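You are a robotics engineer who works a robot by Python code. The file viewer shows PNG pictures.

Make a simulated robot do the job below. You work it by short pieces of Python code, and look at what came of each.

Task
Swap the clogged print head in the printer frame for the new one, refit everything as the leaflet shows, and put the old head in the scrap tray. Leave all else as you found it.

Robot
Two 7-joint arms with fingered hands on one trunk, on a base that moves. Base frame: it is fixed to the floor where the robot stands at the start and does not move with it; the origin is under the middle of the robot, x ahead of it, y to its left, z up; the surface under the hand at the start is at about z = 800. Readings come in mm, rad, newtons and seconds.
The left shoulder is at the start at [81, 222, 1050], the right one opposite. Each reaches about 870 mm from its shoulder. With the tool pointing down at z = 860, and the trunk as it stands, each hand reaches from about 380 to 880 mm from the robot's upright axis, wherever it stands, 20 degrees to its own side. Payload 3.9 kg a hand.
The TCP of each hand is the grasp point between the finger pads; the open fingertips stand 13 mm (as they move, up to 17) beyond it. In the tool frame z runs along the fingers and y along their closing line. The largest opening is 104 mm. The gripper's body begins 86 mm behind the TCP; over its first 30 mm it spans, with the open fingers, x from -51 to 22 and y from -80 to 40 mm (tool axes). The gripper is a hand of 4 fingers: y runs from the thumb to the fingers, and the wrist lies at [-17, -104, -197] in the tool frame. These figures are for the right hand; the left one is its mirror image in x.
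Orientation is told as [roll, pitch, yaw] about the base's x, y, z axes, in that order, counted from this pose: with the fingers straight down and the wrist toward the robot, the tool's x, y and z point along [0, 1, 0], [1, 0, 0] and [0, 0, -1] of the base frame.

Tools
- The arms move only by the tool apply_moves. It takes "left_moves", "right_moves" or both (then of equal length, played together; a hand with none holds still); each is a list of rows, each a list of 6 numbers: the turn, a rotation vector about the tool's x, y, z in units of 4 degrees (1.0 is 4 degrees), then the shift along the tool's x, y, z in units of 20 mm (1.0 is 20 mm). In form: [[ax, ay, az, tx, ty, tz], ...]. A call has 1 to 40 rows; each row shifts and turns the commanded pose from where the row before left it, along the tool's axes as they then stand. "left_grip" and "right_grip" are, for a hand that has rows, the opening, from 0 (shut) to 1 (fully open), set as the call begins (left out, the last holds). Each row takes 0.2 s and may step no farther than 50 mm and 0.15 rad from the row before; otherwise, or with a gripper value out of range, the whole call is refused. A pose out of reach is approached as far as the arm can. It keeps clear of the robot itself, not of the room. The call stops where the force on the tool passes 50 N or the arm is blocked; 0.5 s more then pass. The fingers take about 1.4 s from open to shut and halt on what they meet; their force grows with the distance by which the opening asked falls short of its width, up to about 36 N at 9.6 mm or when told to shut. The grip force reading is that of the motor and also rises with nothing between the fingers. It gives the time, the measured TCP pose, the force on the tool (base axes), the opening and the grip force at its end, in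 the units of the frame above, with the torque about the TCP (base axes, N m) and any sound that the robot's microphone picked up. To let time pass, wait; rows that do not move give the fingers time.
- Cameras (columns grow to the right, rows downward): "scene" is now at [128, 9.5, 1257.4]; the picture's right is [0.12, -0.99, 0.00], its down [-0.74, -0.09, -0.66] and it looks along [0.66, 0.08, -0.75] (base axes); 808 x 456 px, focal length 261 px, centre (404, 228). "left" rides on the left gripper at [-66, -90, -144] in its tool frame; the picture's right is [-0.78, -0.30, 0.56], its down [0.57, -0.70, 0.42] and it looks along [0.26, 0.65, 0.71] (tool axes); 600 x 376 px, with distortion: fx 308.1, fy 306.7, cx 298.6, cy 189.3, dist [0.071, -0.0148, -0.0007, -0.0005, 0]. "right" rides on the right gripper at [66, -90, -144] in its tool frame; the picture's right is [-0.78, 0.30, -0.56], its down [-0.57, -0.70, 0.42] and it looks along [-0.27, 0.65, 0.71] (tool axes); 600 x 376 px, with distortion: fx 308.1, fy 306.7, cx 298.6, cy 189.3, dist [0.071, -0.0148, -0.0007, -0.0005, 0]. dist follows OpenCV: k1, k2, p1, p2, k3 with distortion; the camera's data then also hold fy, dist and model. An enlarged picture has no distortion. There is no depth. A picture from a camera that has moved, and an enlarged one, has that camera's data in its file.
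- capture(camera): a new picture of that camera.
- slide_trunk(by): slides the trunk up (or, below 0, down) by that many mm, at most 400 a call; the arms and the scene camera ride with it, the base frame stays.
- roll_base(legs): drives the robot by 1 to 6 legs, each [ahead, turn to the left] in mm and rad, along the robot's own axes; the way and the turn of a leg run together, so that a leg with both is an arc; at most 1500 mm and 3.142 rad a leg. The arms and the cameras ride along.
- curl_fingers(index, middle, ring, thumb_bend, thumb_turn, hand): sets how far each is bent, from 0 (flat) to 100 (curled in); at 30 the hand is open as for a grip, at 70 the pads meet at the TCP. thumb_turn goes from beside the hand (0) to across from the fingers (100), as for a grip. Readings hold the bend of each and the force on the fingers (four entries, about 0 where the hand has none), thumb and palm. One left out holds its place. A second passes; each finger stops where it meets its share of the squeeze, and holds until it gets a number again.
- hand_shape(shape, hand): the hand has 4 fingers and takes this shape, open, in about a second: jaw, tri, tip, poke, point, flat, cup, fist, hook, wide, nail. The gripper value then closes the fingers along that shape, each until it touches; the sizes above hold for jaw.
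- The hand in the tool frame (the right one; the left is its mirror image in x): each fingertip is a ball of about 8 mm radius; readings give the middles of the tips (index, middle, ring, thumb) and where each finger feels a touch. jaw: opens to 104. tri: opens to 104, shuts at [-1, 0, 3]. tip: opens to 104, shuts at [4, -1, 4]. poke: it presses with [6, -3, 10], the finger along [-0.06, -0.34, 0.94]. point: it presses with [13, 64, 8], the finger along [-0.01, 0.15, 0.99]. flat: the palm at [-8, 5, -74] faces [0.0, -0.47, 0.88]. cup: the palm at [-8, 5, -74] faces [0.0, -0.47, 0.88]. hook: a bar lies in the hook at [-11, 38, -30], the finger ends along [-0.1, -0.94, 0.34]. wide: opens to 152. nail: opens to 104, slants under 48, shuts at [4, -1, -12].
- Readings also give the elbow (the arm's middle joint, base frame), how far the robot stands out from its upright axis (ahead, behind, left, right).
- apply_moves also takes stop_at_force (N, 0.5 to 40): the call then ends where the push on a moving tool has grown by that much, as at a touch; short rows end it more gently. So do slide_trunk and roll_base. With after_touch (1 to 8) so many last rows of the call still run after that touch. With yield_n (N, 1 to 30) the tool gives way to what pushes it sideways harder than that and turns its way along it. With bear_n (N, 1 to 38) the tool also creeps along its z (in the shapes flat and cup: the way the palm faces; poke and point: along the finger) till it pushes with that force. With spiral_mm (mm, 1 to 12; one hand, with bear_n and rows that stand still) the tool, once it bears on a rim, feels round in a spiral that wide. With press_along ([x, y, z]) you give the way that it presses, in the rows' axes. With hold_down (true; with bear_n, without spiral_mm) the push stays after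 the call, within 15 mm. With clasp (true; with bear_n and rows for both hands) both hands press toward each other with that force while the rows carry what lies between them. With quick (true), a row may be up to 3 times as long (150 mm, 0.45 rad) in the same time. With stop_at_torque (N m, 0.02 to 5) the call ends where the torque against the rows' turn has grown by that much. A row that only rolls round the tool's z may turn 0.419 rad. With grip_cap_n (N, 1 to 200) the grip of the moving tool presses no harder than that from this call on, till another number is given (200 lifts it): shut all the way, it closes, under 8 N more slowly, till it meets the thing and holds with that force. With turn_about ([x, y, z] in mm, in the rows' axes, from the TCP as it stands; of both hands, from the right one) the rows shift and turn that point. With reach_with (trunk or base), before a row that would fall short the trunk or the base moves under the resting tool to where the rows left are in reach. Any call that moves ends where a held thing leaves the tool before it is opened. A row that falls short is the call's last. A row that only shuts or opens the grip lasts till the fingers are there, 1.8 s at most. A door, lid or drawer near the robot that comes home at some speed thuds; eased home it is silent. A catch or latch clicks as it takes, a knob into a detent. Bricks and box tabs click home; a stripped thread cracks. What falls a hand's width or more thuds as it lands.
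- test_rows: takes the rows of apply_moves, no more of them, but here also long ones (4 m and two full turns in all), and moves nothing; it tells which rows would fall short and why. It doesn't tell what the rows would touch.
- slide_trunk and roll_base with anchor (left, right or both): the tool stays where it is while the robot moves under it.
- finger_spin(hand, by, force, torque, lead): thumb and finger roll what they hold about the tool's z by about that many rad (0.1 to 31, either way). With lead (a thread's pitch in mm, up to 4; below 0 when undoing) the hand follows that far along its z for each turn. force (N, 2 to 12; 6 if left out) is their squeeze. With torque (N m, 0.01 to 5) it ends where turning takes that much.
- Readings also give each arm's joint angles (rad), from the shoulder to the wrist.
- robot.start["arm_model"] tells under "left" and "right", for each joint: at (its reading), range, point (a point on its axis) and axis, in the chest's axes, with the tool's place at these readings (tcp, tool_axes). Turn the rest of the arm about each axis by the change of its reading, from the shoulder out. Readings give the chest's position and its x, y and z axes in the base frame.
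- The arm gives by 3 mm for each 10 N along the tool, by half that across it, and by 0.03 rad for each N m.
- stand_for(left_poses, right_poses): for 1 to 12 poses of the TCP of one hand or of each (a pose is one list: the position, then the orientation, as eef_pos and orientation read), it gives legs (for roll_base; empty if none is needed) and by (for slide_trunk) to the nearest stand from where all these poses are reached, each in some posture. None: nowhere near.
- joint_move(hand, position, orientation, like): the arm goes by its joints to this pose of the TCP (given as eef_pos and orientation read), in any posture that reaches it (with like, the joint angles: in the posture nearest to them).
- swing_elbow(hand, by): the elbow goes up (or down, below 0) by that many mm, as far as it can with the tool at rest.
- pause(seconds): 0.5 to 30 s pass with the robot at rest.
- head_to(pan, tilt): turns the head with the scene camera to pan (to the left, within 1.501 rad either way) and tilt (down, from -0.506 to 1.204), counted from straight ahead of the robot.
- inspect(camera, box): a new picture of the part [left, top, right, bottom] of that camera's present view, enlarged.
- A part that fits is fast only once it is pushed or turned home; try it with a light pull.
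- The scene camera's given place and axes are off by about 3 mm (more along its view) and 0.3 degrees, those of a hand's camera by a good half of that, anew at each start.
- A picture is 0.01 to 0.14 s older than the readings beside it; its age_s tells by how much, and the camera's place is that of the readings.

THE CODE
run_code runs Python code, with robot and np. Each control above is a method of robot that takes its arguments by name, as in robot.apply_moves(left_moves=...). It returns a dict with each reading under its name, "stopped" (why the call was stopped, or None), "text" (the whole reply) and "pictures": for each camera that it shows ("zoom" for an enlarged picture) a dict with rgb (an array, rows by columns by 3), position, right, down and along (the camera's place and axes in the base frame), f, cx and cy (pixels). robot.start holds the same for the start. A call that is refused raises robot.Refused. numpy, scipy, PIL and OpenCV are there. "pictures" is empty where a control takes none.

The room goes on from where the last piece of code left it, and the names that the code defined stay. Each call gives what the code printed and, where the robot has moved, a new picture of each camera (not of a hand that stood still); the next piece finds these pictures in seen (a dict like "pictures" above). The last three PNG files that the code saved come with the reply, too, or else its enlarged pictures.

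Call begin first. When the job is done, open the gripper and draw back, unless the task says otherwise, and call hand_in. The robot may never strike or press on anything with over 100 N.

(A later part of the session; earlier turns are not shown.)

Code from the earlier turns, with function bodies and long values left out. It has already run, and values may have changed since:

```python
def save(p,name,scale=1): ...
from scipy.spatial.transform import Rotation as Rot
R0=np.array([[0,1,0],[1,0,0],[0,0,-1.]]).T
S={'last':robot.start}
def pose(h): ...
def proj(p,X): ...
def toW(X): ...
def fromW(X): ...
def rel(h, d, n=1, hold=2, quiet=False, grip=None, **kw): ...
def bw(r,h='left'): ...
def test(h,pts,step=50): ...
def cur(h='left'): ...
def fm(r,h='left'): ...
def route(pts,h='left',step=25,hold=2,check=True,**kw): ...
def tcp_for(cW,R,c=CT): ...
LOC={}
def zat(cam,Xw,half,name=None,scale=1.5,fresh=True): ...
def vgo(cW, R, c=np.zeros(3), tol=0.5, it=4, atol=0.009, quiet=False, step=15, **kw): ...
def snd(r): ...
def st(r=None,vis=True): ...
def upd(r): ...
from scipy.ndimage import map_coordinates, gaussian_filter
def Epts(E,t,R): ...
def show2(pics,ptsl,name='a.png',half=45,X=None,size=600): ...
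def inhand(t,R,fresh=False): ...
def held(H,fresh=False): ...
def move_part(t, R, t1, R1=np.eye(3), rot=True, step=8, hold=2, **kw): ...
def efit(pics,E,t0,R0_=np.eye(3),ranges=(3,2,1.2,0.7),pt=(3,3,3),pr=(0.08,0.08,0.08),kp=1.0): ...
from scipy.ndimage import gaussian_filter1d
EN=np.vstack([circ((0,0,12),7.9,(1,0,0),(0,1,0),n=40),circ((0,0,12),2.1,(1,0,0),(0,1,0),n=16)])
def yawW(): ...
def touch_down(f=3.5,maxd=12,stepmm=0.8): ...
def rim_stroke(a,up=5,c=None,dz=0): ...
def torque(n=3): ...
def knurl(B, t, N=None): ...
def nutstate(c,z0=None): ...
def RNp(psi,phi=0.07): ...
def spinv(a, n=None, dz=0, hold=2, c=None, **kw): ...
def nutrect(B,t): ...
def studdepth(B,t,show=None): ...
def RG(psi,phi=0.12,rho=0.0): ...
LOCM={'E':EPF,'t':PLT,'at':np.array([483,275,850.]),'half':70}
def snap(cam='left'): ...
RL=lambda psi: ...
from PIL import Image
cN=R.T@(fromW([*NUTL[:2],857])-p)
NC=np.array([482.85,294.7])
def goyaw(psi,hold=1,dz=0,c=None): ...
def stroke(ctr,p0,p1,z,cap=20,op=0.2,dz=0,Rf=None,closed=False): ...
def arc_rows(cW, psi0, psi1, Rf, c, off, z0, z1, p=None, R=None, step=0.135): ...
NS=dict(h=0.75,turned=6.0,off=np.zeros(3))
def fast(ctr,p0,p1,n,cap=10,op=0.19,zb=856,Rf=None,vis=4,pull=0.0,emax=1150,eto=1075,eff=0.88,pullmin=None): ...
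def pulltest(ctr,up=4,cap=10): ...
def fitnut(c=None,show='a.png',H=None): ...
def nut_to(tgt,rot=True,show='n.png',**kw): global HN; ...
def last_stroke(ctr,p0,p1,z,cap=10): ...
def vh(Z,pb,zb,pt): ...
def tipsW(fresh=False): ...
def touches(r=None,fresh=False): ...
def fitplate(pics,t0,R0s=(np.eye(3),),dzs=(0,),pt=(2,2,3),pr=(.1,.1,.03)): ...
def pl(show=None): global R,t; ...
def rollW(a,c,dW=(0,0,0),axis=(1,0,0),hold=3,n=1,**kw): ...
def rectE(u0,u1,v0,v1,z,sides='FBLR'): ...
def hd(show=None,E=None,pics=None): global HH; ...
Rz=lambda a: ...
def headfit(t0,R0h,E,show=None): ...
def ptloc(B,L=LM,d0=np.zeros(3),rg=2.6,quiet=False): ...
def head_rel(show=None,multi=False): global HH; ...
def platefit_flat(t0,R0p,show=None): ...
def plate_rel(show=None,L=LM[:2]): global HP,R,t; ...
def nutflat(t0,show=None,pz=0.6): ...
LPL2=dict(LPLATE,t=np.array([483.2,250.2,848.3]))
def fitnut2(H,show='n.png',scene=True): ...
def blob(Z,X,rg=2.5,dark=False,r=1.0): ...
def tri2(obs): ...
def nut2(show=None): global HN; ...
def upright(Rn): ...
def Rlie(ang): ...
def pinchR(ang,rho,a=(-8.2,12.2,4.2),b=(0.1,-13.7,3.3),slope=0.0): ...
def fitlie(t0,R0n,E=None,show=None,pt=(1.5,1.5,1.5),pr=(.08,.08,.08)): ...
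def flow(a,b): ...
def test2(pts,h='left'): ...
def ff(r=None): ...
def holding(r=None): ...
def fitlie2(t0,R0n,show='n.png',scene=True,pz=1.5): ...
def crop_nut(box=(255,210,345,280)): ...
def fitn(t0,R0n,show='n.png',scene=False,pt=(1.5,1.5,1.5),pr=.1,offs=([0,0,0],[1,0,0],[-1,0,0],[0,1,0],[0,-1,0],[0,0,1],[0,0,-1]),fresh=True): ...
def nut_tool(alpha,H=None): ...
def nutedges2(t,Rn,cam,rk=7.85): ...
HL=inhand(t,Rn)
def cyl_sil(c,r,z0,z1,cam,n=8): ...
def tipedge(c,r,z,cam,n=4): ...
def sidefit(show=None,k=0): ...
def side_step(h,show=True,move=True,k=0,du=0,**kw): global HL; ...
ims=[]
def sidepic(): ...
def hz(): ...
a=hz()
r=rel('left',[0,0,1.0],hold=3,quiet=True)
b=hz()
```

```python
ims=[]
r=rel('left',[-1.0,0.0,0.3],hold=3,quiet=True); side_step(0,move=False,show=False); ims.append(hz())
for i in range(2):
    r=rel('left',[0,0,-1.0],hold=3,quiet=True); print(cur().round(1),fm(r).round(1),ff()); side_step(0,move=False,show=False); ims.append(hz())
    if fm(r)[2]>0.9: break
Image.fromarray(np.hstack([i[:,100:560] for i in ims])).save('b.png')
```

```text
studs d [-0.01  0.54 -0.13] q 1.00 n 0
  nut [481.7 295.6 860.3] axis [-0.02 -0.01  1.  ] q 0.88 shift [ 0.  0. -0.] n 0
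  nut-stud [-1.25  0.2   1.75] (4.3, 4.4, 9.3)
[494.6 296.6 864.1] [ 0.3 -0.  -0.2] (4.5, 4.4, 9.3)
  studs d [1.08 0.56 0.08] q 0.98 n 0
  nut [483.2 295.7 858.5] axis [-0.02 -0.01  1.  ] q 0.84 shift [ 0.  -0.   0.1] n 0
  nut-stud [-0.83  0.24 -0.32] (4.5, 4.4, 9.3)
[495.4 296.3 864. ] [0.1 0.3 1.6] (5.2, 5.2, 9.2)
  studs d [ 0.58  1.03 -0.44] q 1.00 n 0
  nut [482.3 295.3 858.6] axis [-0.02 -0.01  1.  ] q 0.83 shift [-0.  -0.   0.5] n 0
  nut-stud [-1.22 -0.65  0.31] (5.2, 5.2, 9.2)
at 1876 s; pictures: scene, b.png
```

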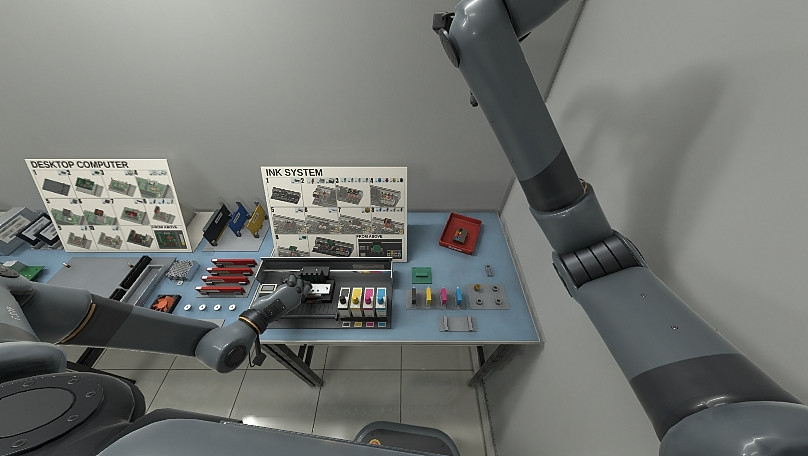

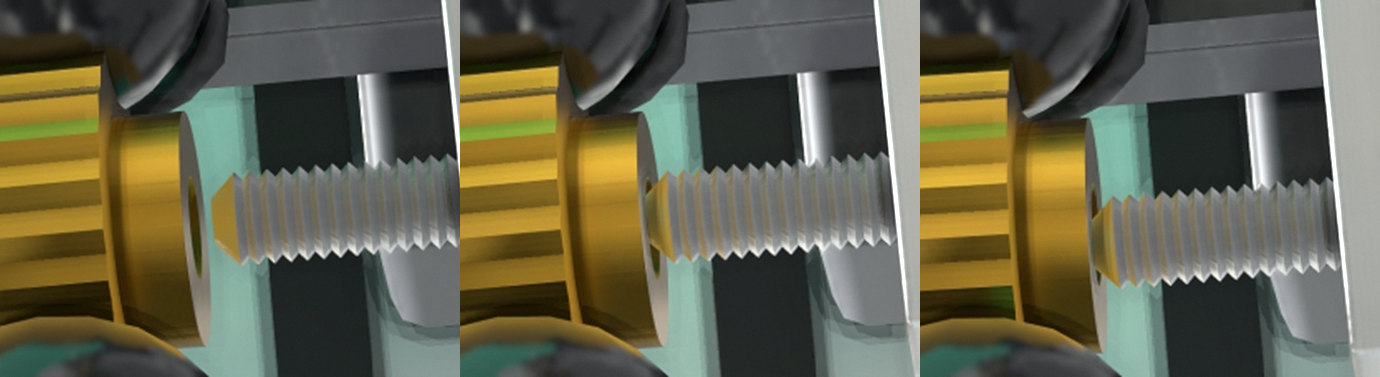

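```python
r=rel('left',[0,0,2.0],hold=3,quiet=True); side_step(0,move=False,show=False)
t0,R0n=held(HL); cam=toW(LOC['left']['pic']['position']); dv=(t0-cam)/np.linalg.norm(t0-cam); print('dist',np.linalg.norm(t0-cam),dv)
Z=zat('left',t0+[0,0,5],16,fresh=False); im=np.asarray(Z['rgb'],float); side=np.cross([0,0,1.],dv); side/=np.linalg.norm(side); ax=R0n[:,2]
def prof(P0,dirn,s):
    uv=proj(Z,fromW(P0+s[:,None]*dirn)); return np.stack([map_coordinates(im[...,c],[uv[:,1],uv[:,0]],order=1) for c in range(3)],-1)
def edge(P0,dirn,s0,w=0.7):
    s=np.arange(s0-w,s0+w,0.01); p=prof(P0,dirn,s); g=np.linalg.norm(np.gradient(gaussian_filter1d(p,3,axis=0),axis=0),axis=1); k=g.argmax(); m=(g>0.5*g[k])&(abs(s-s[k])<0.15); return (s[m]*g[m]).sum()/g[m].sum()
for h in (0.3,0.6,0.9):
    a_,b_=edge(t0+ax*h,side,5.1),edge(t0+ax*h,side,-4.9); print('collar',h,round(a_,3),round(b_,3),round(a_-b_,3))
for s_ in (-3,-1.5,0,1.5,3):
    P0=t0+side*s_-dv*np.sqrt(7.85**2-s_**2)*[1,1,0]; a_,b_=edge(P0,ax,12),edge(P0,ax,3,0.4); P1=t0+side*s_-dv*np.sqrt(25-s_**2)*[1,1,0]; c_=edge(P1,ax,0,0.4); print('knurl',s_,round(a_,3),round(b_,3),round(c_,3),round(a_-b_,3),round(a_-c_,3))
save(Z,'b.png',1.5)
```

```text
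studs d [ 0.68 -0.12 -0.44] q 1.00 n 0
  nut [482.5 294.  859.2] axis [-0.03 -0.    1.  ] q 0.84 shift [ 0.  -0.2 -0.8] n 0
  nut-stud [-1.14 -0.74  0.93] (4.2, 4.2, 9.6)
dist 166.79739153554507 [ 0.98 -0.17  0.07]
collar 0.3 5.02 -4.908 9.929
collar 0.6 5.032 -4.723 9.755
collar 0.9 5.056 -4.775 9.831
knurl -3 11.865 2.893 0.11 8.972 11.756
knurl -1.5 11.781 2.777 0.043 9.003 11.737
knurl 0 11.684 2.692 -0.262 8.992 11.947
knurl 1.5 12.078 2.662 -0.127 9.415 12.204
knurl 3 11.609 2.74 -0.231 8.869 11.839
at 1877 s; pictures: scene, b.png
```

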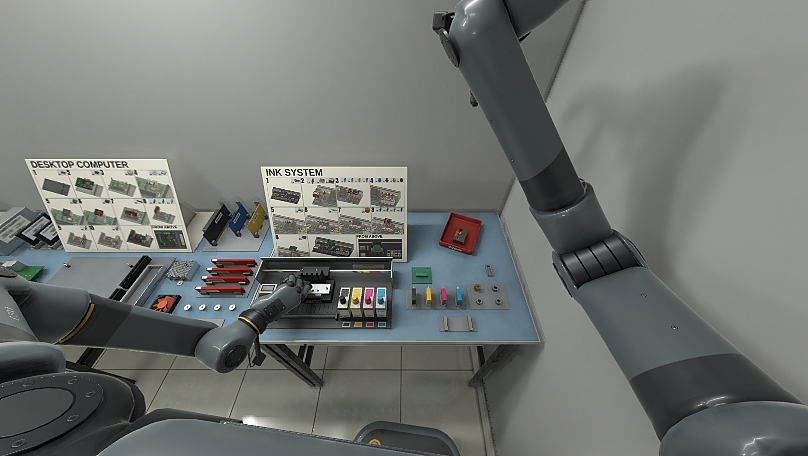

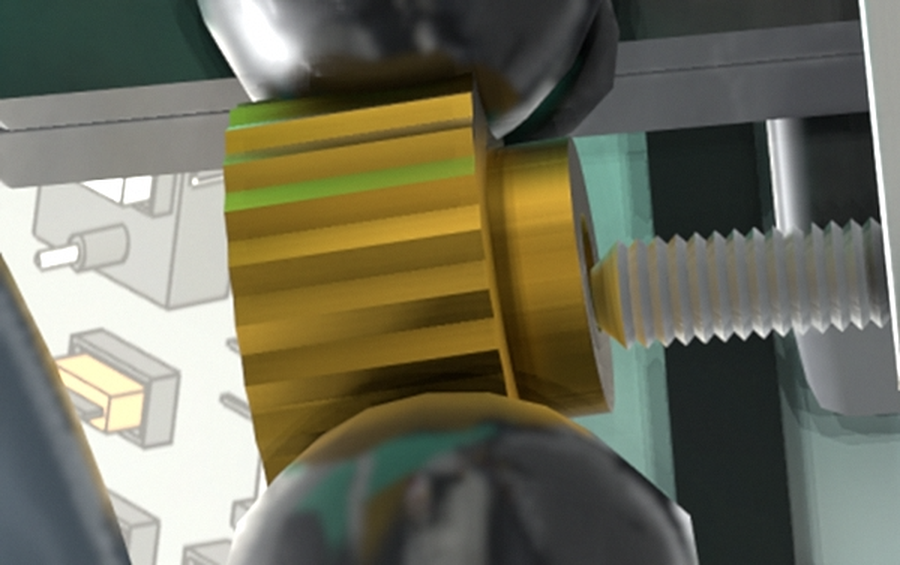

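```python
r=rel('left',[0,0,1.5],hold=3,quiet=True)
t0,R0n=held(HL,True); cam=toW(LOC['left']['pic']['position']); dv=(t0-cam)/np.linalg.norm(t0-cam)
def fitside(t0,R0n,show='n.png',fresh=False):
    c=t0+R0n@[0,0,6]; B=zat('left',c,20,fresh=fresh); cam=toW(B['position']); dv=(t0-cam)/np.linalg.norm(t0-cam); sd=np.cross([0,0,1.],dv)
    E=nutedges2(t0,R0n,cam); res=[]
    for a in (-0.05,0,0.05):
        for s_,z_ in ((0,0),(0.5,0),(-0.5,0),(0,0.5),(0,-0.5)):
            Ri=Rot.from_rotvec(dv*a).as_matrix()@R0n; res.append(efit([B],E,c-Ri@[0,0,6]+sd*s_+[0,0,z_],Ri,pt=(.6,.6,.6),pr=(.15,.15,.15),ranges=(0.6,0.35,0.25)))
    t,Rn,q=max(res,key=lambda o:o[2]); t=cam+(t-cam)*np.linalg.norm(t0-cam)/np.linalg.norm(t-cam)
    print('  nut',t.round(1),'axis',Rn[:,2].round(3),'q %.2f'%q,'shift',(t-t0).round(1))
    if show: show2([B],[Epts(E,t,Rn)],X=c,half=14,name=show)
    return t,Rn,q
t,Rn,q=fitside(t0+dv*2.2,R0n); HL=inhand(t,Rn); print(ff(),tipsW().round(1))
```

```text
nut [485.  292.3 861. ] axis [-0.01  0.03  1.  ] q 0.98 shift [-0.1 -0.7  0.2]
(4.2, 4.2, 9.6) [[486.4 279.8 868. ]
 [452.8 291.4 898.8]
 [452.3 300.4 917.9]
 [480.2 306.4 866.6]]
at 1878 s; pictures: scene, n.png
```

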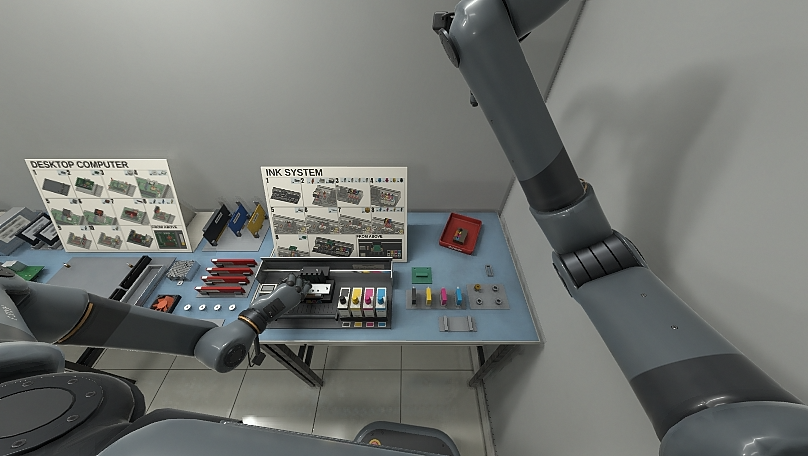

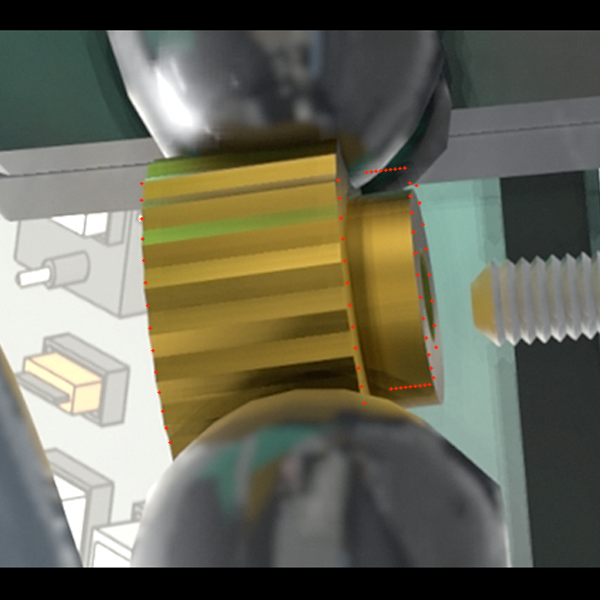

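```python
def latscan(B,t,Rn,rng=1.6):
    cam=toW(B['position']); dv=(t-cam)/np.linalg.norm(t-cam); ax=Rn[:,2]; sd=np.cross(ax,dv); sd/=np.linalg.norm(sd); im=np.asarray(B['rgb'],float)
    s=np.arange(-8,8,0.02); G=0
    for h in (0.25,0.45,0.65,0.85):
        uv=proj(B,fromW(t+ax*h+s[:,None]*sd)); p=np.stack([map_coordinates(im[...,c],[uv[:,1],uv[:,0]],order=1) for c in range(3)],-1)
        y=(p[:,0]-p[:,2])/(p.sum(1)+30); G=G+np.gradient(gaussian_filter1d(y,3))
    o=np.arange(-rng,rng,0.02); sc=np.interp(o-4.97,s,G)-np.interp(o+4.97,s,G); return t+sd*o[sc.argmax()]
def fitside(t0,R0n,show='n.png',fresh=False):
    c=t0+R0n@[0,0,6]; B=zat('left',c,20,fresh=fresh); cam=toW(B['position']); dv=(t0-cam)/np.linalg.norm(t0-cam); D=np.linalg.norm(t0-cam)
    E=nutedges2(t0,R0n,cam); res=[]; t1=latscan(B,t0,R0n)
    for a in (-0.04,0,0.04):
        for z_ in (0,0.5,-0.5):
            Ri=Rot.from_rotvec(dv*a).as_matrix()@R0n; res.append(efit([B],E,t1+[0,0,z_],Ri,pt=(.3,.3,.6),pr=(.15,.15,.15),ranges=(0.6,0.35,0.25)))
    t,Rn,q=max(res,key=lambda o:o[2]); t=latscan(B,t,Rn,0.6); t=cam+(t-cam)*D/np.linalg.norm(t-cam)
    print('  nut',t.round(1),'axis',Rn[:,2].round(3),'q %.2f'%q,'shift',(t-t0).round(1))
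    if show: show2([B],[Epts(E,t,Rn)],X=c,half=14,name=show)
    return t,Rn,q
def side_step(h,show=True,move=True,k=0,du=0,rot=True,**kw):
    global HL
    s=sidefit(None,k); t,Rn,q=fitside(*held(HL),show='n.png' if show else None)
    if q>0.6: HL=inhand(t,Rn)
    print('  nut-stud',(t-s).round(2),ff(),fm(S['last']).round(1))
    if move: return move_part(t,Rn,s+[du,0,h],upright(Rn),rot=rot,step=5,hold=3,**kw)
    return t-s
side_step(1.8,show=False); side_step(1.8,move=False)
```

```text
studs d [ 0.87 -0.75  0.24] q 1.00 n 0
  nut [485.1 293.3 861.2] axis [-0.05  0.06  1.  ] q 0.98 shift [0.2 1.  0.2]
  nut-stud [ 1.38 -0.85  2.3 ] (4.2, 4.2, 9.6) [0.3 0.3 0.1]
  studs d [0.68 0.99 0.82] q 1.00 n 0
  nut [483.3 296.1 861.5] axis [-0.    0.01  1.  ] q 0.98 shift [ 0.   0.1 -0. ]
  nut-stud [-0.28  0.16  1.94] (4.1, 4.2, 9.8) [-0.1 -0.  -0.1]
at 1879 s; pictures: scene, left, n.png
```

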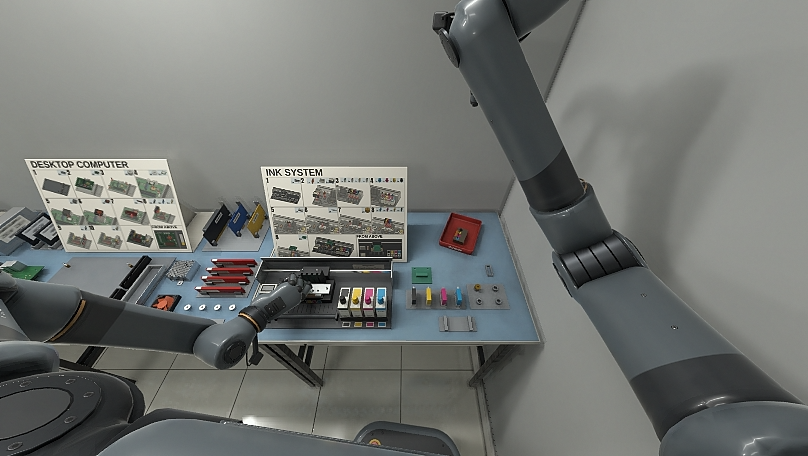

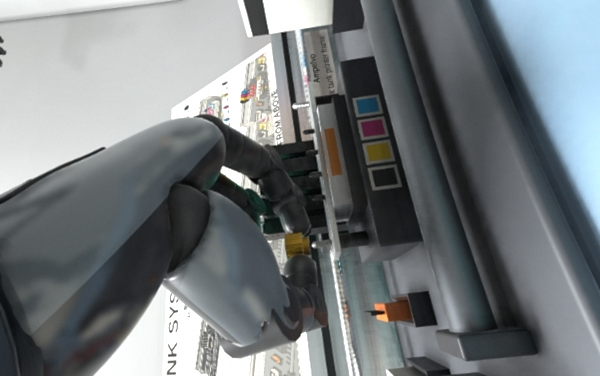

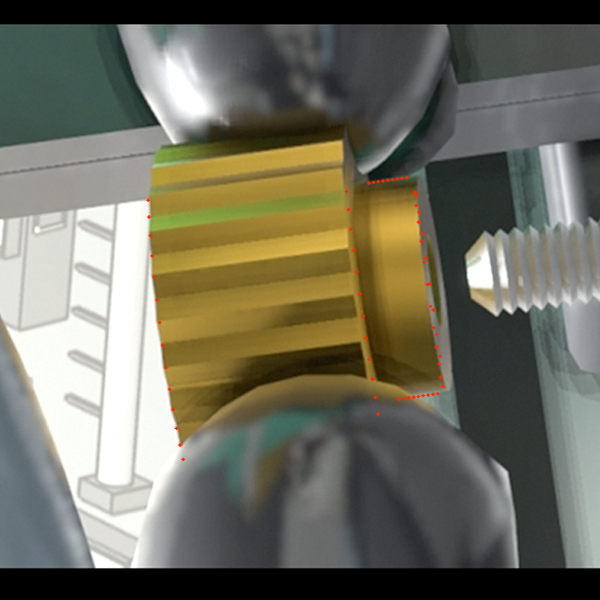

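```python
def rimtilt(B,t,Rn,verbose=True):
    cam=toW(B['position']); dv=(t-cam)/np.linalg.norm(t-cam); ax=Rn[:,2]; sd=np.cross(ax,dv); sd/=np.linalg.norm(sd); up=np.cross(dv,sd); im=np.asarray(B['rgb'],float); out=[]
    s=np.arange(-1.6,1.6,0.02); P=0
    for o in (-3.3,-3.0,-2.7,2.7,3.0,3.3):
        uv=proj(B,fromW(t+sd*o+s[:,None]*up)); P=P+np.stack([map_coordinates(im[...,c],[uv[:,1],uv[:,0]],order=1) for c in range(3)],-1)/6
    return s,P,dv,sd,up
t,Rn=held(HL); B=zat('left',t,10,fresh=False); s,P,dv,sd,up=rimtilt(B,t,Rn)
for i in range(40,120,4): print(round(s[i],2),P[i].round())
print(dv,up); save(B,'b.png',1.5)
```

```text
-0.8 [30. 35. 33.]
-0.72 [30. 34. 32.]
-0.64 [61. 61. 57.]
-0.56 [108. 105.  99.]
-0.48 [114. 110. 103.]
-0.4 [113. 109. 102.]
-0.32 [113. 109. 102.]
-0.24 [114. 109. 102.]
-0.16 [113. 109. 101.]
-0.08 [112. 107.  97.]
0.0 [138. 123.  86.]
0.08 [156. 130.  54.]
0.16 [152. 123.  39.]
0.24 [153. 124.  40.]
0.32 [153. 124.  40.]
0.4 [152. 124.  40.]
0.48 [151. 123.  39.]
0.56 [152. 123.  40.]
0.64 [152. 123.  40.]
0.72 [152. 123.  40.]
[ 0.98 -0.18  0.02] [-0.01  0.01  1.  ]
at 1879 s; pictures: b.png
```

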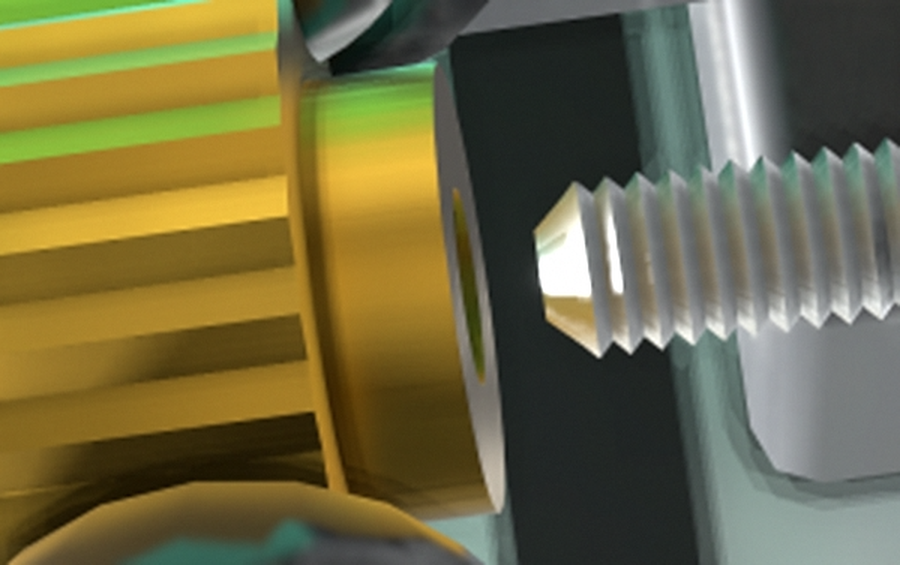

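```python
def rimfix(B,t,Rn):
    s,P,dv,sd,up=rimtilt(B,t,Rn); g=np.linalg.norm(np.gradient(gaussian_filter1d(P,1.5,axis=0),axis=0),axis=1)
    y=(P[:,0]-P[:,2])/(P.sum(1)+30); gy=np.gradient(gaussian_filter1d(y,1.5)); k=gy.argmax(); near=s[k]
    m=(s<near-0.25)&(s>near-1.3); far=s[m][g[m].argmax()]; op=(near-far)/8.0
    Rn=Rot.from_rotvec(np.cross(Rn[:,2],dv)/np.linalg.norm(np.cross(Rn[:,2],dv))*(op-Rn[:,2]@dv)).as_matrix()@Rn
    return t+up*(near+far)/2,Rn,op
def fitside(t0,R0n,show='n.png',fresh=False,rim=True):
    c=t0+R0n@[0,0,6]; B=zat('left',c,20,fresh=fresh); cam=toW(B['position']); dv=(t0-cam)/np.linalg.norm(t0-cam); D=np.linalg.norm(t0-cam)
    E=nutedges2(t0,R0n,cam); E=np.vstack([E[:38],E[46:]]); res=[]; t1=latscan(B,t0,R0n)
    for a in (-0.03,0,0.03):
        for z_ in (0,0.5,-0.5):
            Ri=Rot.from_rotvec(dv*a).as_matrix()@R0n; res.append(efit([B],E,t1+[0,0,z_],Ri,pt=(.3,.3,.6),pr=(.15,.01,.01),ranges=(0.6,0.35,0.25)))
    t,Rn,q=max(res,key=lambda o:o[2]); t=latscan(B,t,Rn,0.6); op=0
    if rim: t,Rn,op=rimfix(B,t,Rn)
    t=cam+(t-cam)*D/np.linalg.norm(t-cam)
    print('  nut',t.round(1),'axis',Rn[:,2].round(3),'q %.2f'%q,'shift',(t-t0).round(1),'open %.3f'%op)
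    if show: show2([B],[Epts(nutedges2(t,Rn,cam),t,Rn)],X=c,half=14,name=show)
    return t,Rn,q
def side_step(h,show=True,move=True,k=0,du=0,rot=True,rim=True,**kw):
    global HL
    s=sidefit(None,k); t,Rn,q=fitside(*held(HL),show='n.png' if show else None,rim=rim)
    if q>0.6: HL=inhand(t,Rn)
    print('  nut-stud',(t-s).round(2),ff(),fm(S['last']).round(1))
    if move: return move_part(t,Rn,s+[du,0,h],upright(Rn),rot=rot,step=5,hold=3,**kw)
    return t-s
t,Rn,op=rimfix(B,t,Rn); print(op,Rn[:,2]); HL=inhand(t,Rn)
side_step(1.8,show=False); side_step(1.8,move=False)
```

```text
0.08250000000000007 [ 0.07 -0.    1.  ]
  studs d [0.57 1.02 0.94] q 1.00 n 0
  nut [483.3 296.  861.2] axis [ 0.06 -0.02  1.  ] q 0.95 shift [-0. -0. -0.] open 0.080
  nut-stud [-0.17  0.1   1.53] (4.1, 4.2, 9.8) [-0.1 -0.  -0.1]
  studs d [ 0.59  0.59 -0.38] q 1.00 n 0
  nut [483.  295.6 860. ] axis [ 0.02 -0.02  1.  ] q 0.98 shift [-0.  -0.1  0.1] open 0.093
  nut-stud [-0.49  0.15  1.71] (4.5, 4.5, 9.9) [ 0.3  0.5 -0.1]
at 1881 s; pictures: scene, n.png
```

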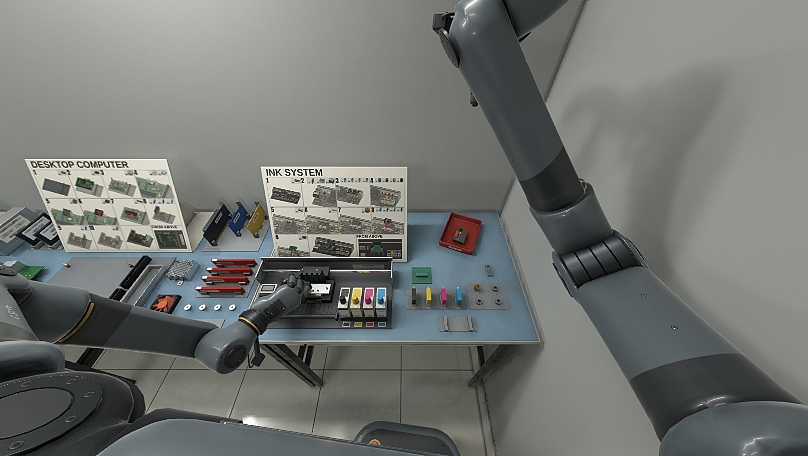

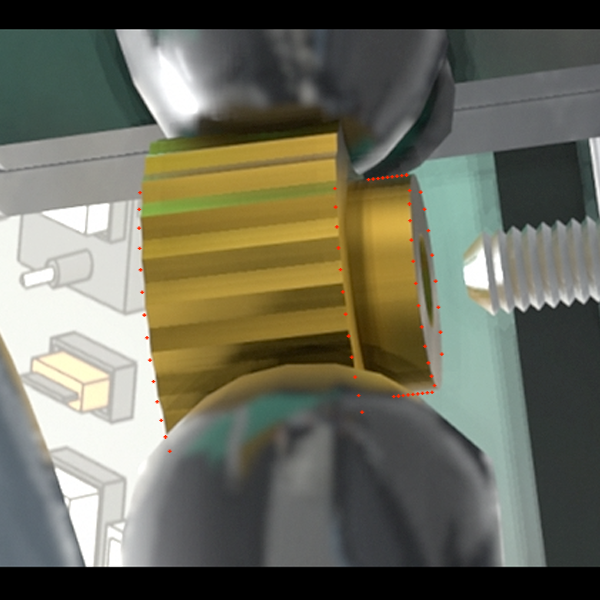

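```python
ims=[]
for i,dz in enumerate((-1.6,-1,-1,-1)):
    r=rel('left',[0,0,dz],hold=3,quiet=True); print(cur().round(1),fm(r).round(1),ff()); s=sidefit(); print('   est',(held(HL)[0]-s).round(2)); ims.append(hz())
    if fm(r)[2]>0.9: break
Image.fromarray(np.hstack([i[:,100:560] for i in ims])).save('b.png')
```

```text
[493.6 297.6 866.2] [-0.   0.4 -0.2] (4.6, 4.5, 9.9)
  studs d [ 0.49  0.46 -1.62] q 0.98 n 0
   est [-0.11  0.18  1.37]
[493.5 296.1 864.8] [ 0.  -0.2 -0.2] (4.5, 4.5, 9.9)
  studs d [ 0.49 -0.27 -0.71] q 0.98 n 0
   est [0.01 0.21 0.01]
[494. 296. 863.] [0.1 0.3 0.1] (4.5, 4.3, 9.9)
  studs d [0.17 0.26 0.4 ] q 0.96 n 0
   est [-0.99  0.38 -2.25]
[493.3 296.6 861.3] [-0.2  0.1 -0.1] (3.6, 3.7, 9.3)
  studs d [0.4  0.97 0.06] q 0.89 n 0
   est [-0.85  0.29 -3.88]
at 1884 s; pictures: scene, left, b.png
```

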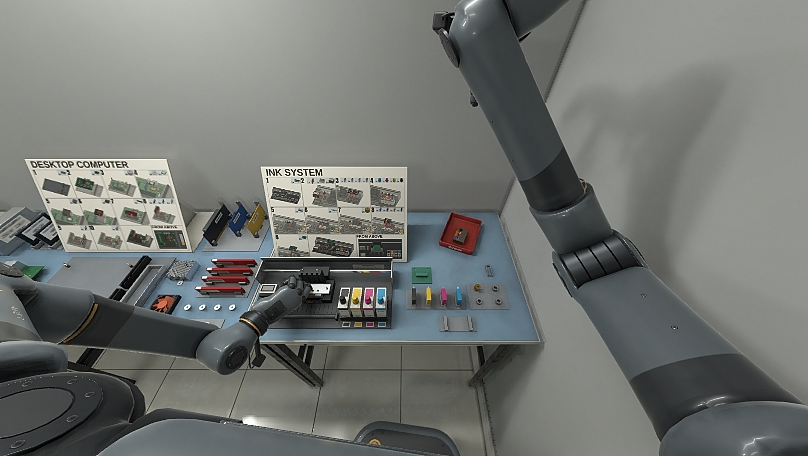

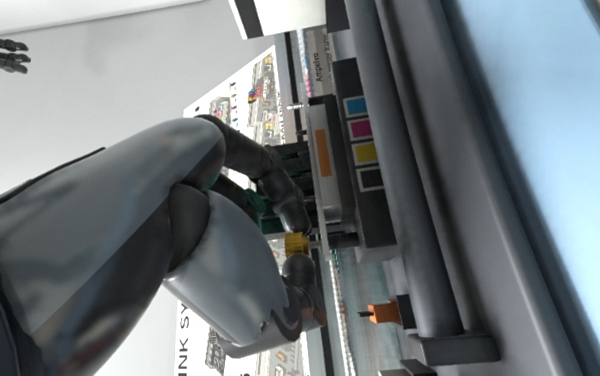

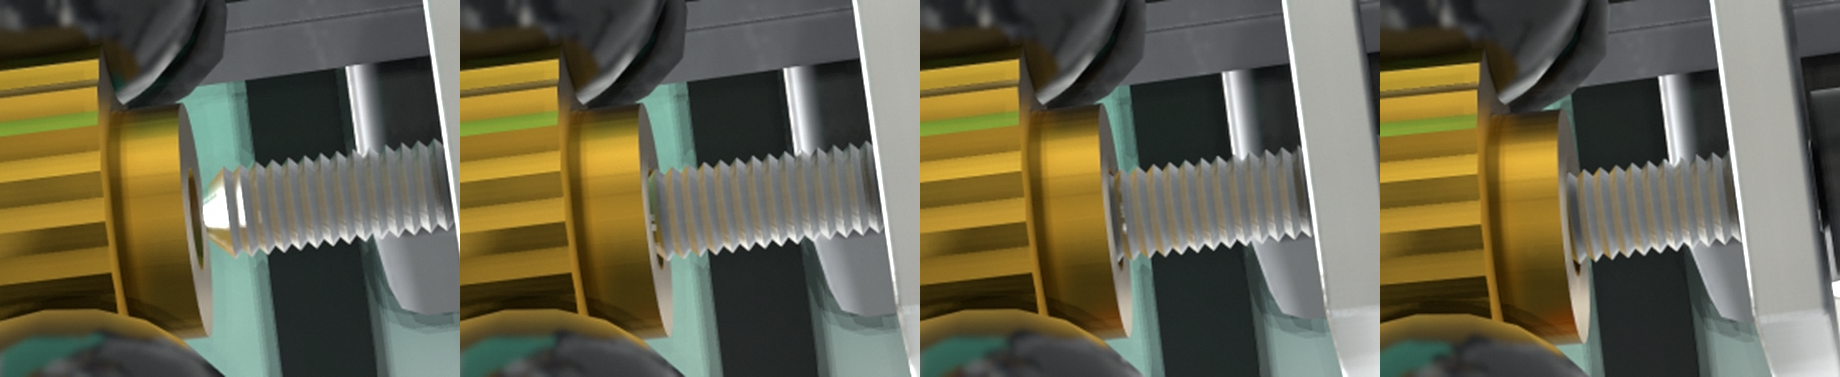

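```python
ims=[]
for i in range(5):
    r=rel('left',[0.1,0,-1],hold=3,quiet=True); print(cur().round(1),fm(r).round(1),ff(),snd(r))
    if fm(r)[2]>0.7: break
ims.append(hz()); touches(r,True)
r=upd(robot.apply_moves(left_moves=[[0]*6]*4,left_grip=0.2)); st(vis=False); ims.append(hz())
Image.fromarray(np.hstack(ims)).save('b.png')
```

```text
[494.1 296.  861.4] [ 0.1 -0.2 -0.4] (3.6, 3.8, 9.3) []
[494.4 295.4 859.3] [-0.2  0.3  0.3] (3.6, 3.8, 9.3) []
[494.4 296.9 858. ] [-0.5  0.1 -0.5] (3.6, 3.9, 9.3) []
[494.5 297.  857.3] [-0.2  0.1 -0.4] (3.6, 3.9, 9.3) []
[493.8 297.1 856. ] [-0.4  0.4  0.1] (4.8, 3.9, 9.3) []
   tips [[485.4, 282.3, 857.2], [450.3, 292.2, 888.3], [449.7, 300.3, 907.7], [477.7, 309.6, 859.5]]
   touch [[484.7, 288.0, 855.0], None, None, [479.8, 300.9, 857.6]] [4.8, 0.1, 0.0, 0.0, 3.9, 0.1] F [-0.4  0.4  0.1] gap 9.3
   Fm [-0.3 -0.2  0.1] fing [0.0, 0.1] bend [72.0, 50.0]
at 1891 s; pictures: scene, left, b.png
```

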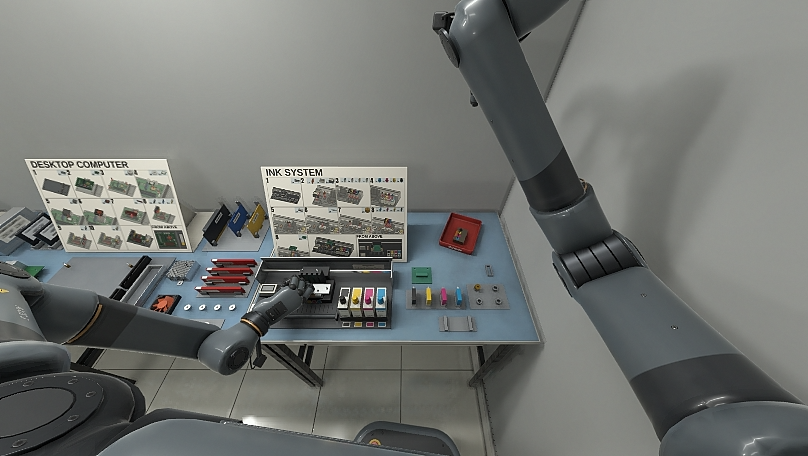

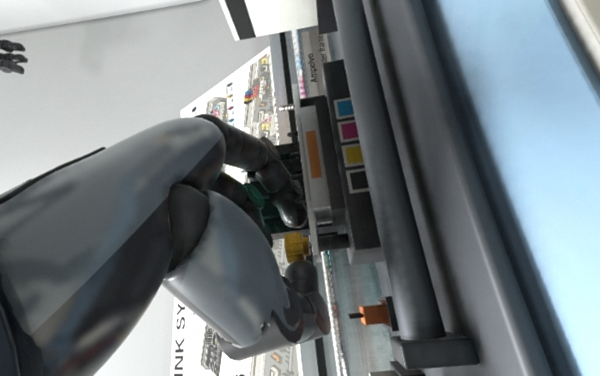

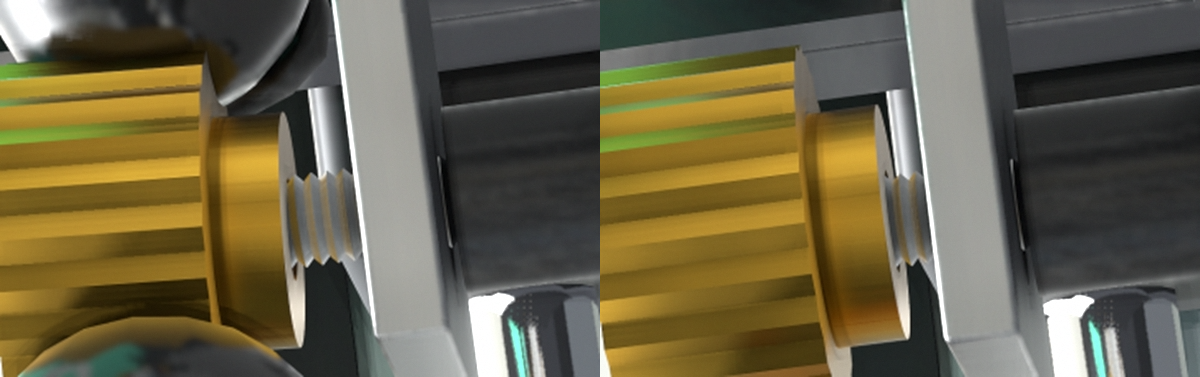

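```python
r=rel('left',[0,0,18],n=4,hold=1,quiet=True,stop_at_force=4); st(vis=False)
r=rel('left',[-5,3,30],n=3,hold=0,quiet=True)
LOCM.update(LPL2)
upd(robot.hand_shape(shape='tip',hand='left')); upd(robot.apply_moves(left_moves=[[0]*6]*3,left_grip=0.2))
r=route([(tcp_for([*NC,900],RL(-1.05),cN),RL(-1.05))])
print(S['last']['left_elbow'])
```

```text
Fm [-1.   0.1 -0.2] fing [0.0, 0.0] bend [72.0, 50.0]  
NOT RUN: left hand would fall short: row 7 (row 7: joint 3, 7 at its end (1 is at the shoulder); short by 1.0 mm and 0.087 rad; another posture of the arm reaches the last pose; with reach_with the robot looks for a place from which the rows are in reach)
[167.3, 498.2, 1297.5]
at 1896 s; pictures: scene, left
```

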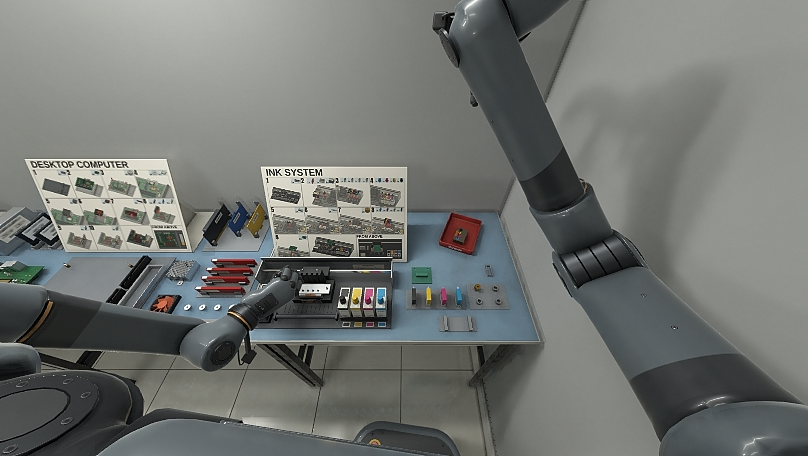

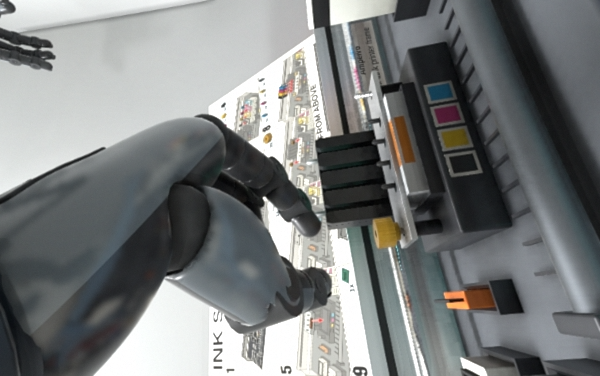

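```python
r=rel('left',[-15,0,45],n=3,hold=0,quiet=True)
r=upd(robot.swing_elbow(hand='left',by=-200)); print(r['left_elbow'],r['left_joint angles'],r['stopped'])
for path in ([(tcp_for([*NC,930],RL(-1.05),cN),RL(-1.05)),(tcp_for([*NC,860],RL(-1.05),cN),RL(-1.05)),(tcp_for([*NC,860],RL(-2.05),cN),RL(-2.05))],):
    print(test('left',path))
```

```text
[-22.6, 496.2, 1234.0] [-0.686, 1.29, -0.106, 1.957, -2.155, -0.419, 2.105] None
left hand would fall short: row 6, 7, 13, 14, 15, 16, 17, 18 (row 6: joint 7 at its end (1 is at the shoulder); short by 2.0 mm and 0.105 rad; another posture of the arm reaches the last pose; with reach_with the robot looks for a place from which the rows are in reach)
at 1900 s; pictures: scene, left
```

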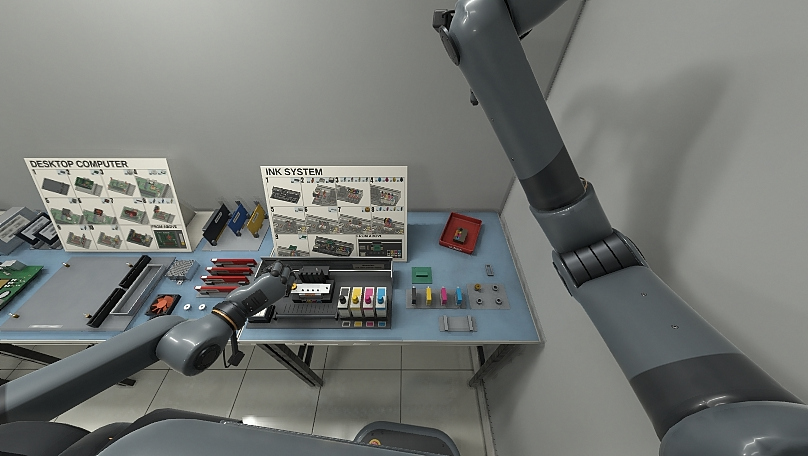

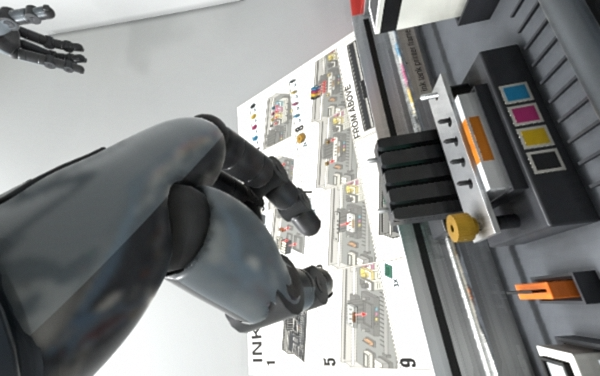

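```python
def ori(R): return list(Rot.from_matrix(R@R0.T).as_euler('xyz'))
print(ori(pose('left')[1]),S['last']['left_orientation'])
r=rel('left',[0,0,50],n=2,hold=0,quiet=True)
r=upd(robot.joint_move(hand='left',position=list(fromW([470,295,990.])),orientation=ori(RL(-1.3)),like=[-0.333,0.698,0.049,1.693,-1.63,0.881,1.258])); bw(r); print(r['left_elbow'],r['left_joint angles'])
print(test('left',[(tcp_for([*NC,930],RL(-1.05),cN),RL(-1.05)),(tcp_for([*NC,860],RL(-1.05),cN),RL(-1.05)),(tcp_for([*NC,860],RL(-2.05),cN),RL(-2.05))]))
```

```text
[np.float64(1.1149999999999998), np.float64(-0.24800000000000022), np.float64(-1.1059999999999999)] [1.115, -0.248, -1.106]
l t1904.0 W [468.7 294.6 989.6] o(mrad) [  306.  -180. -1300.] F [0.4 0.3 0.3] gap 19.6 gF 0.0   
[-3.1, 463.2, 1145.8] [-0.421, 0.963, 0.267, 1.84, -1.361, 1.059, 1.609]
every row is in reach
at 1904 s; pictures: scene, left
```

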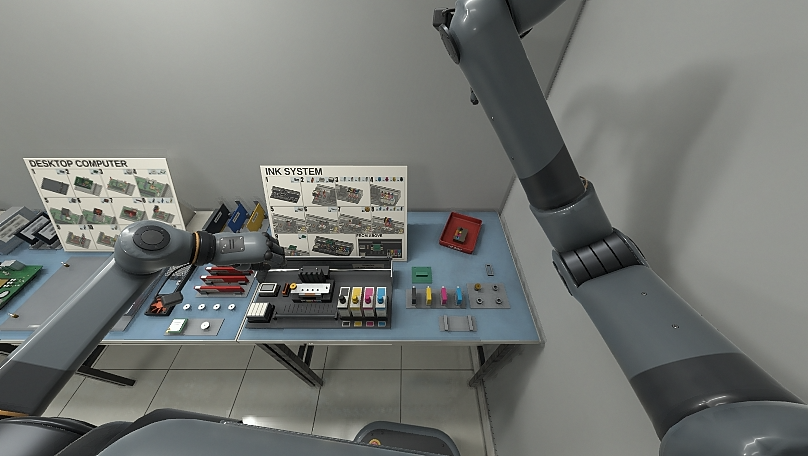

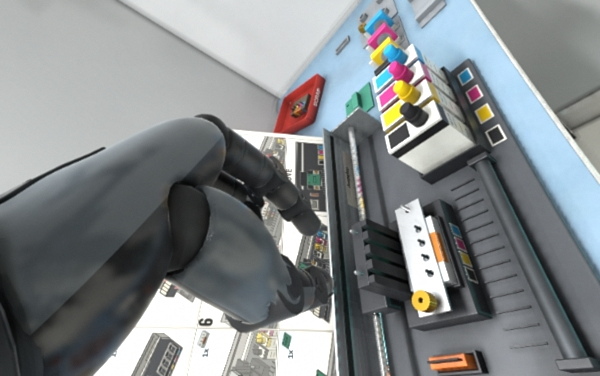

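```python
r=route([(tcp_for([*NC,885],RL(-1.05),cN),RL(-1.05))],step=25)
if r['left_elbow'][2]>1110: r=upd(robot.swing_elbow(hand='left',by=1075-r['left_elbow'][2])); print(r['left_elbow'],r['left_joint angles'])
vgo([*NC,876],RL(-1.05),c=cN,it=2,stop_at_force=5)
B,t,k=nutstate(NC)
vgo([*NC,860.0],RL(-1.05),c=cN,it=3,stop_at_force=4); touches(None,False)
B,t,k=nutstate(NC,t[2]); show2([B],[Epts(EN,t,np.eye(3))],X=t+[0,0,6],half=24,name='n.png')
```

```text
l t1905.4 W [483.8 296.1 890.9] o(mrad) [  291.  -179. -1052.] F [ 0.3 -0.  -0.4] gap 19.6 gF 0.1   
  elbow [-6.9, 431.1, 1109.4] [-0.398, 0.817, 0.106, 1.724, -1.543, 0.801, 1.672]
vgo it 2 err [ 0.67 -0.39  0.49] ang [-5. -1. -4.] n 53 F [-0.  -0.3 -0.1]
  nut [482.86 295.66 850.81] q 0.93 teeth 24 phase 0.123 amp 0.06
vgo it 3 err [-0.84  0.56  0.02] ang [-2. -1. -5.] n 59 F [ 0.5  0.  -0.9]
   tips [[488.4, 276.8, 862.9], [476.9, 303.0, 910.8], [488.0, 317.1, 923.5], [476.3, 311.4, 859.0]]
   touch [None, None, None, None] [0.1, 0.0, 0.0, 0.1, 0.0, 0.0] F [-0.2 -0.3 -0.1] gap 19.6
  nut [483.01 295.27 850.64] q 0.98 teeth 24 phase 0.131 amp 0.07
at 1910 s; pictures: scene, left, n.png
```

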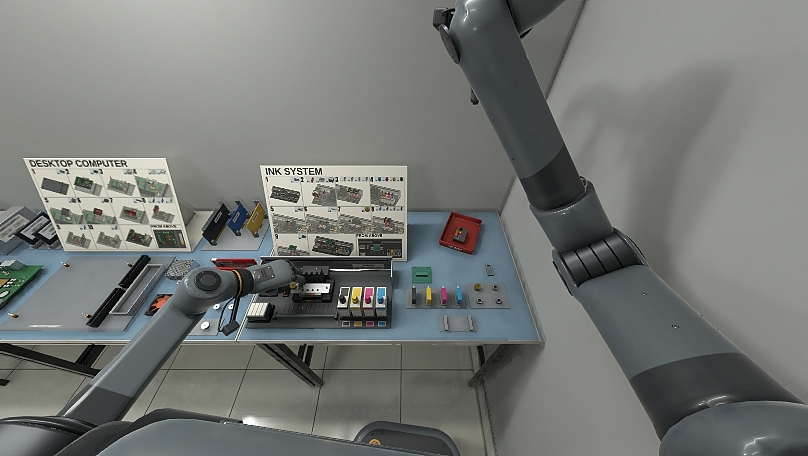

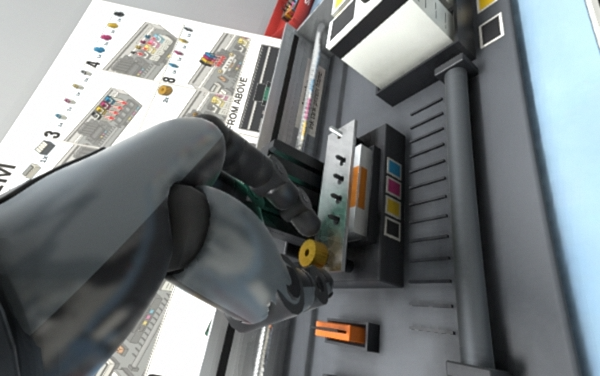

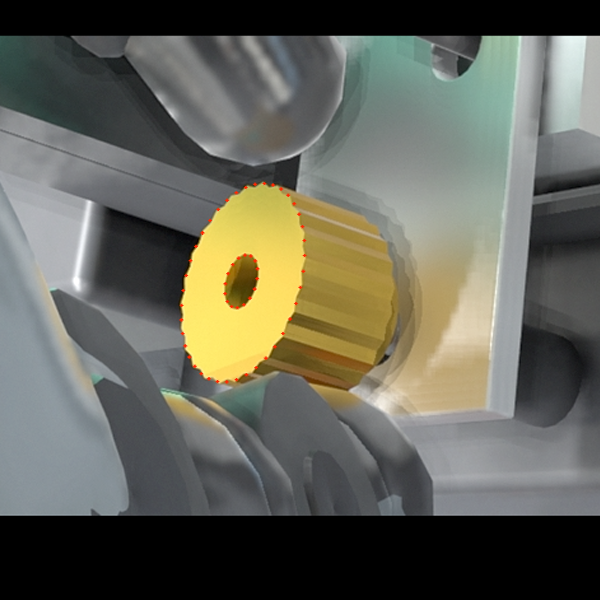

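```python
RL2=lambda psi: RG(psi,0.10,0.3)
NS.update(h=3.0,turned=0.0,off=np.zeros(3))
vgo([*NC,859.6],RL2(-1.05),c=cN,it=2,stop_at_force=4); touches(None,False)
ok=fast(NC,-1.05,-2.05,4,cap=7,zb=856.4,Rf=RL2,vis=2,pull=-0.2)
print(ok); goyaw(-1.3,dz=0.5); B,t,k=nutstate(NC,850.3); show2([B],[Epts(EN,t,np.eye(3))],X=t+[0,0,6],half=24,name='n.png')
```

```text
vgo it 2 err [ 0.57 -0.31  0.01] ang [-4. -4. -3.] n 78 F [-0.4 -0.5  0.4]
   tips [[487.1, 277.5, 861.1], [477.7, 300.3, 911.1], [489.4, 313.5, 924.3], [474.9, 312.3, 860.2]]
   touch [None, None, None, None] [0.1, 0.1, 0.0, 0.0, 0.1, 0.0] F [-0.1 -0.  -0.3] gap 19.6
 -1.0 h2.90 F0 [ 0.4 -0.1  0.1] gap 8.9 8.8 F [-0.4  0.9  0.6] T 0.051 fing [6.1, 6.5]   
 -2.0 h2.80 F0 [ 0.1 -0.1  0. ] gap 9.8 8.1 F [-0.1 -0.   0.7] T 0.040 fing [6.7, 6.2]   
 -3.0 h2.71 F0 [-0.2 -0.4 -0.2] gap 7.6 8.7 F [0.9 1.3 0.4] T 0.033 fing [2.7, 4.2]   
 -4.0 h2.61 F0 [-0.4  0.2  0.2] gap 11.2 11.0 F [-2.3  2.   0. ] T 0.021 fing [6.3, 5.8]   
True
  nut [482.91 294.8  850.22] q 0.96 teeth 24 phase 0.028 amp 0.05
at 1943 s; pictures: scene, left, n.png
```

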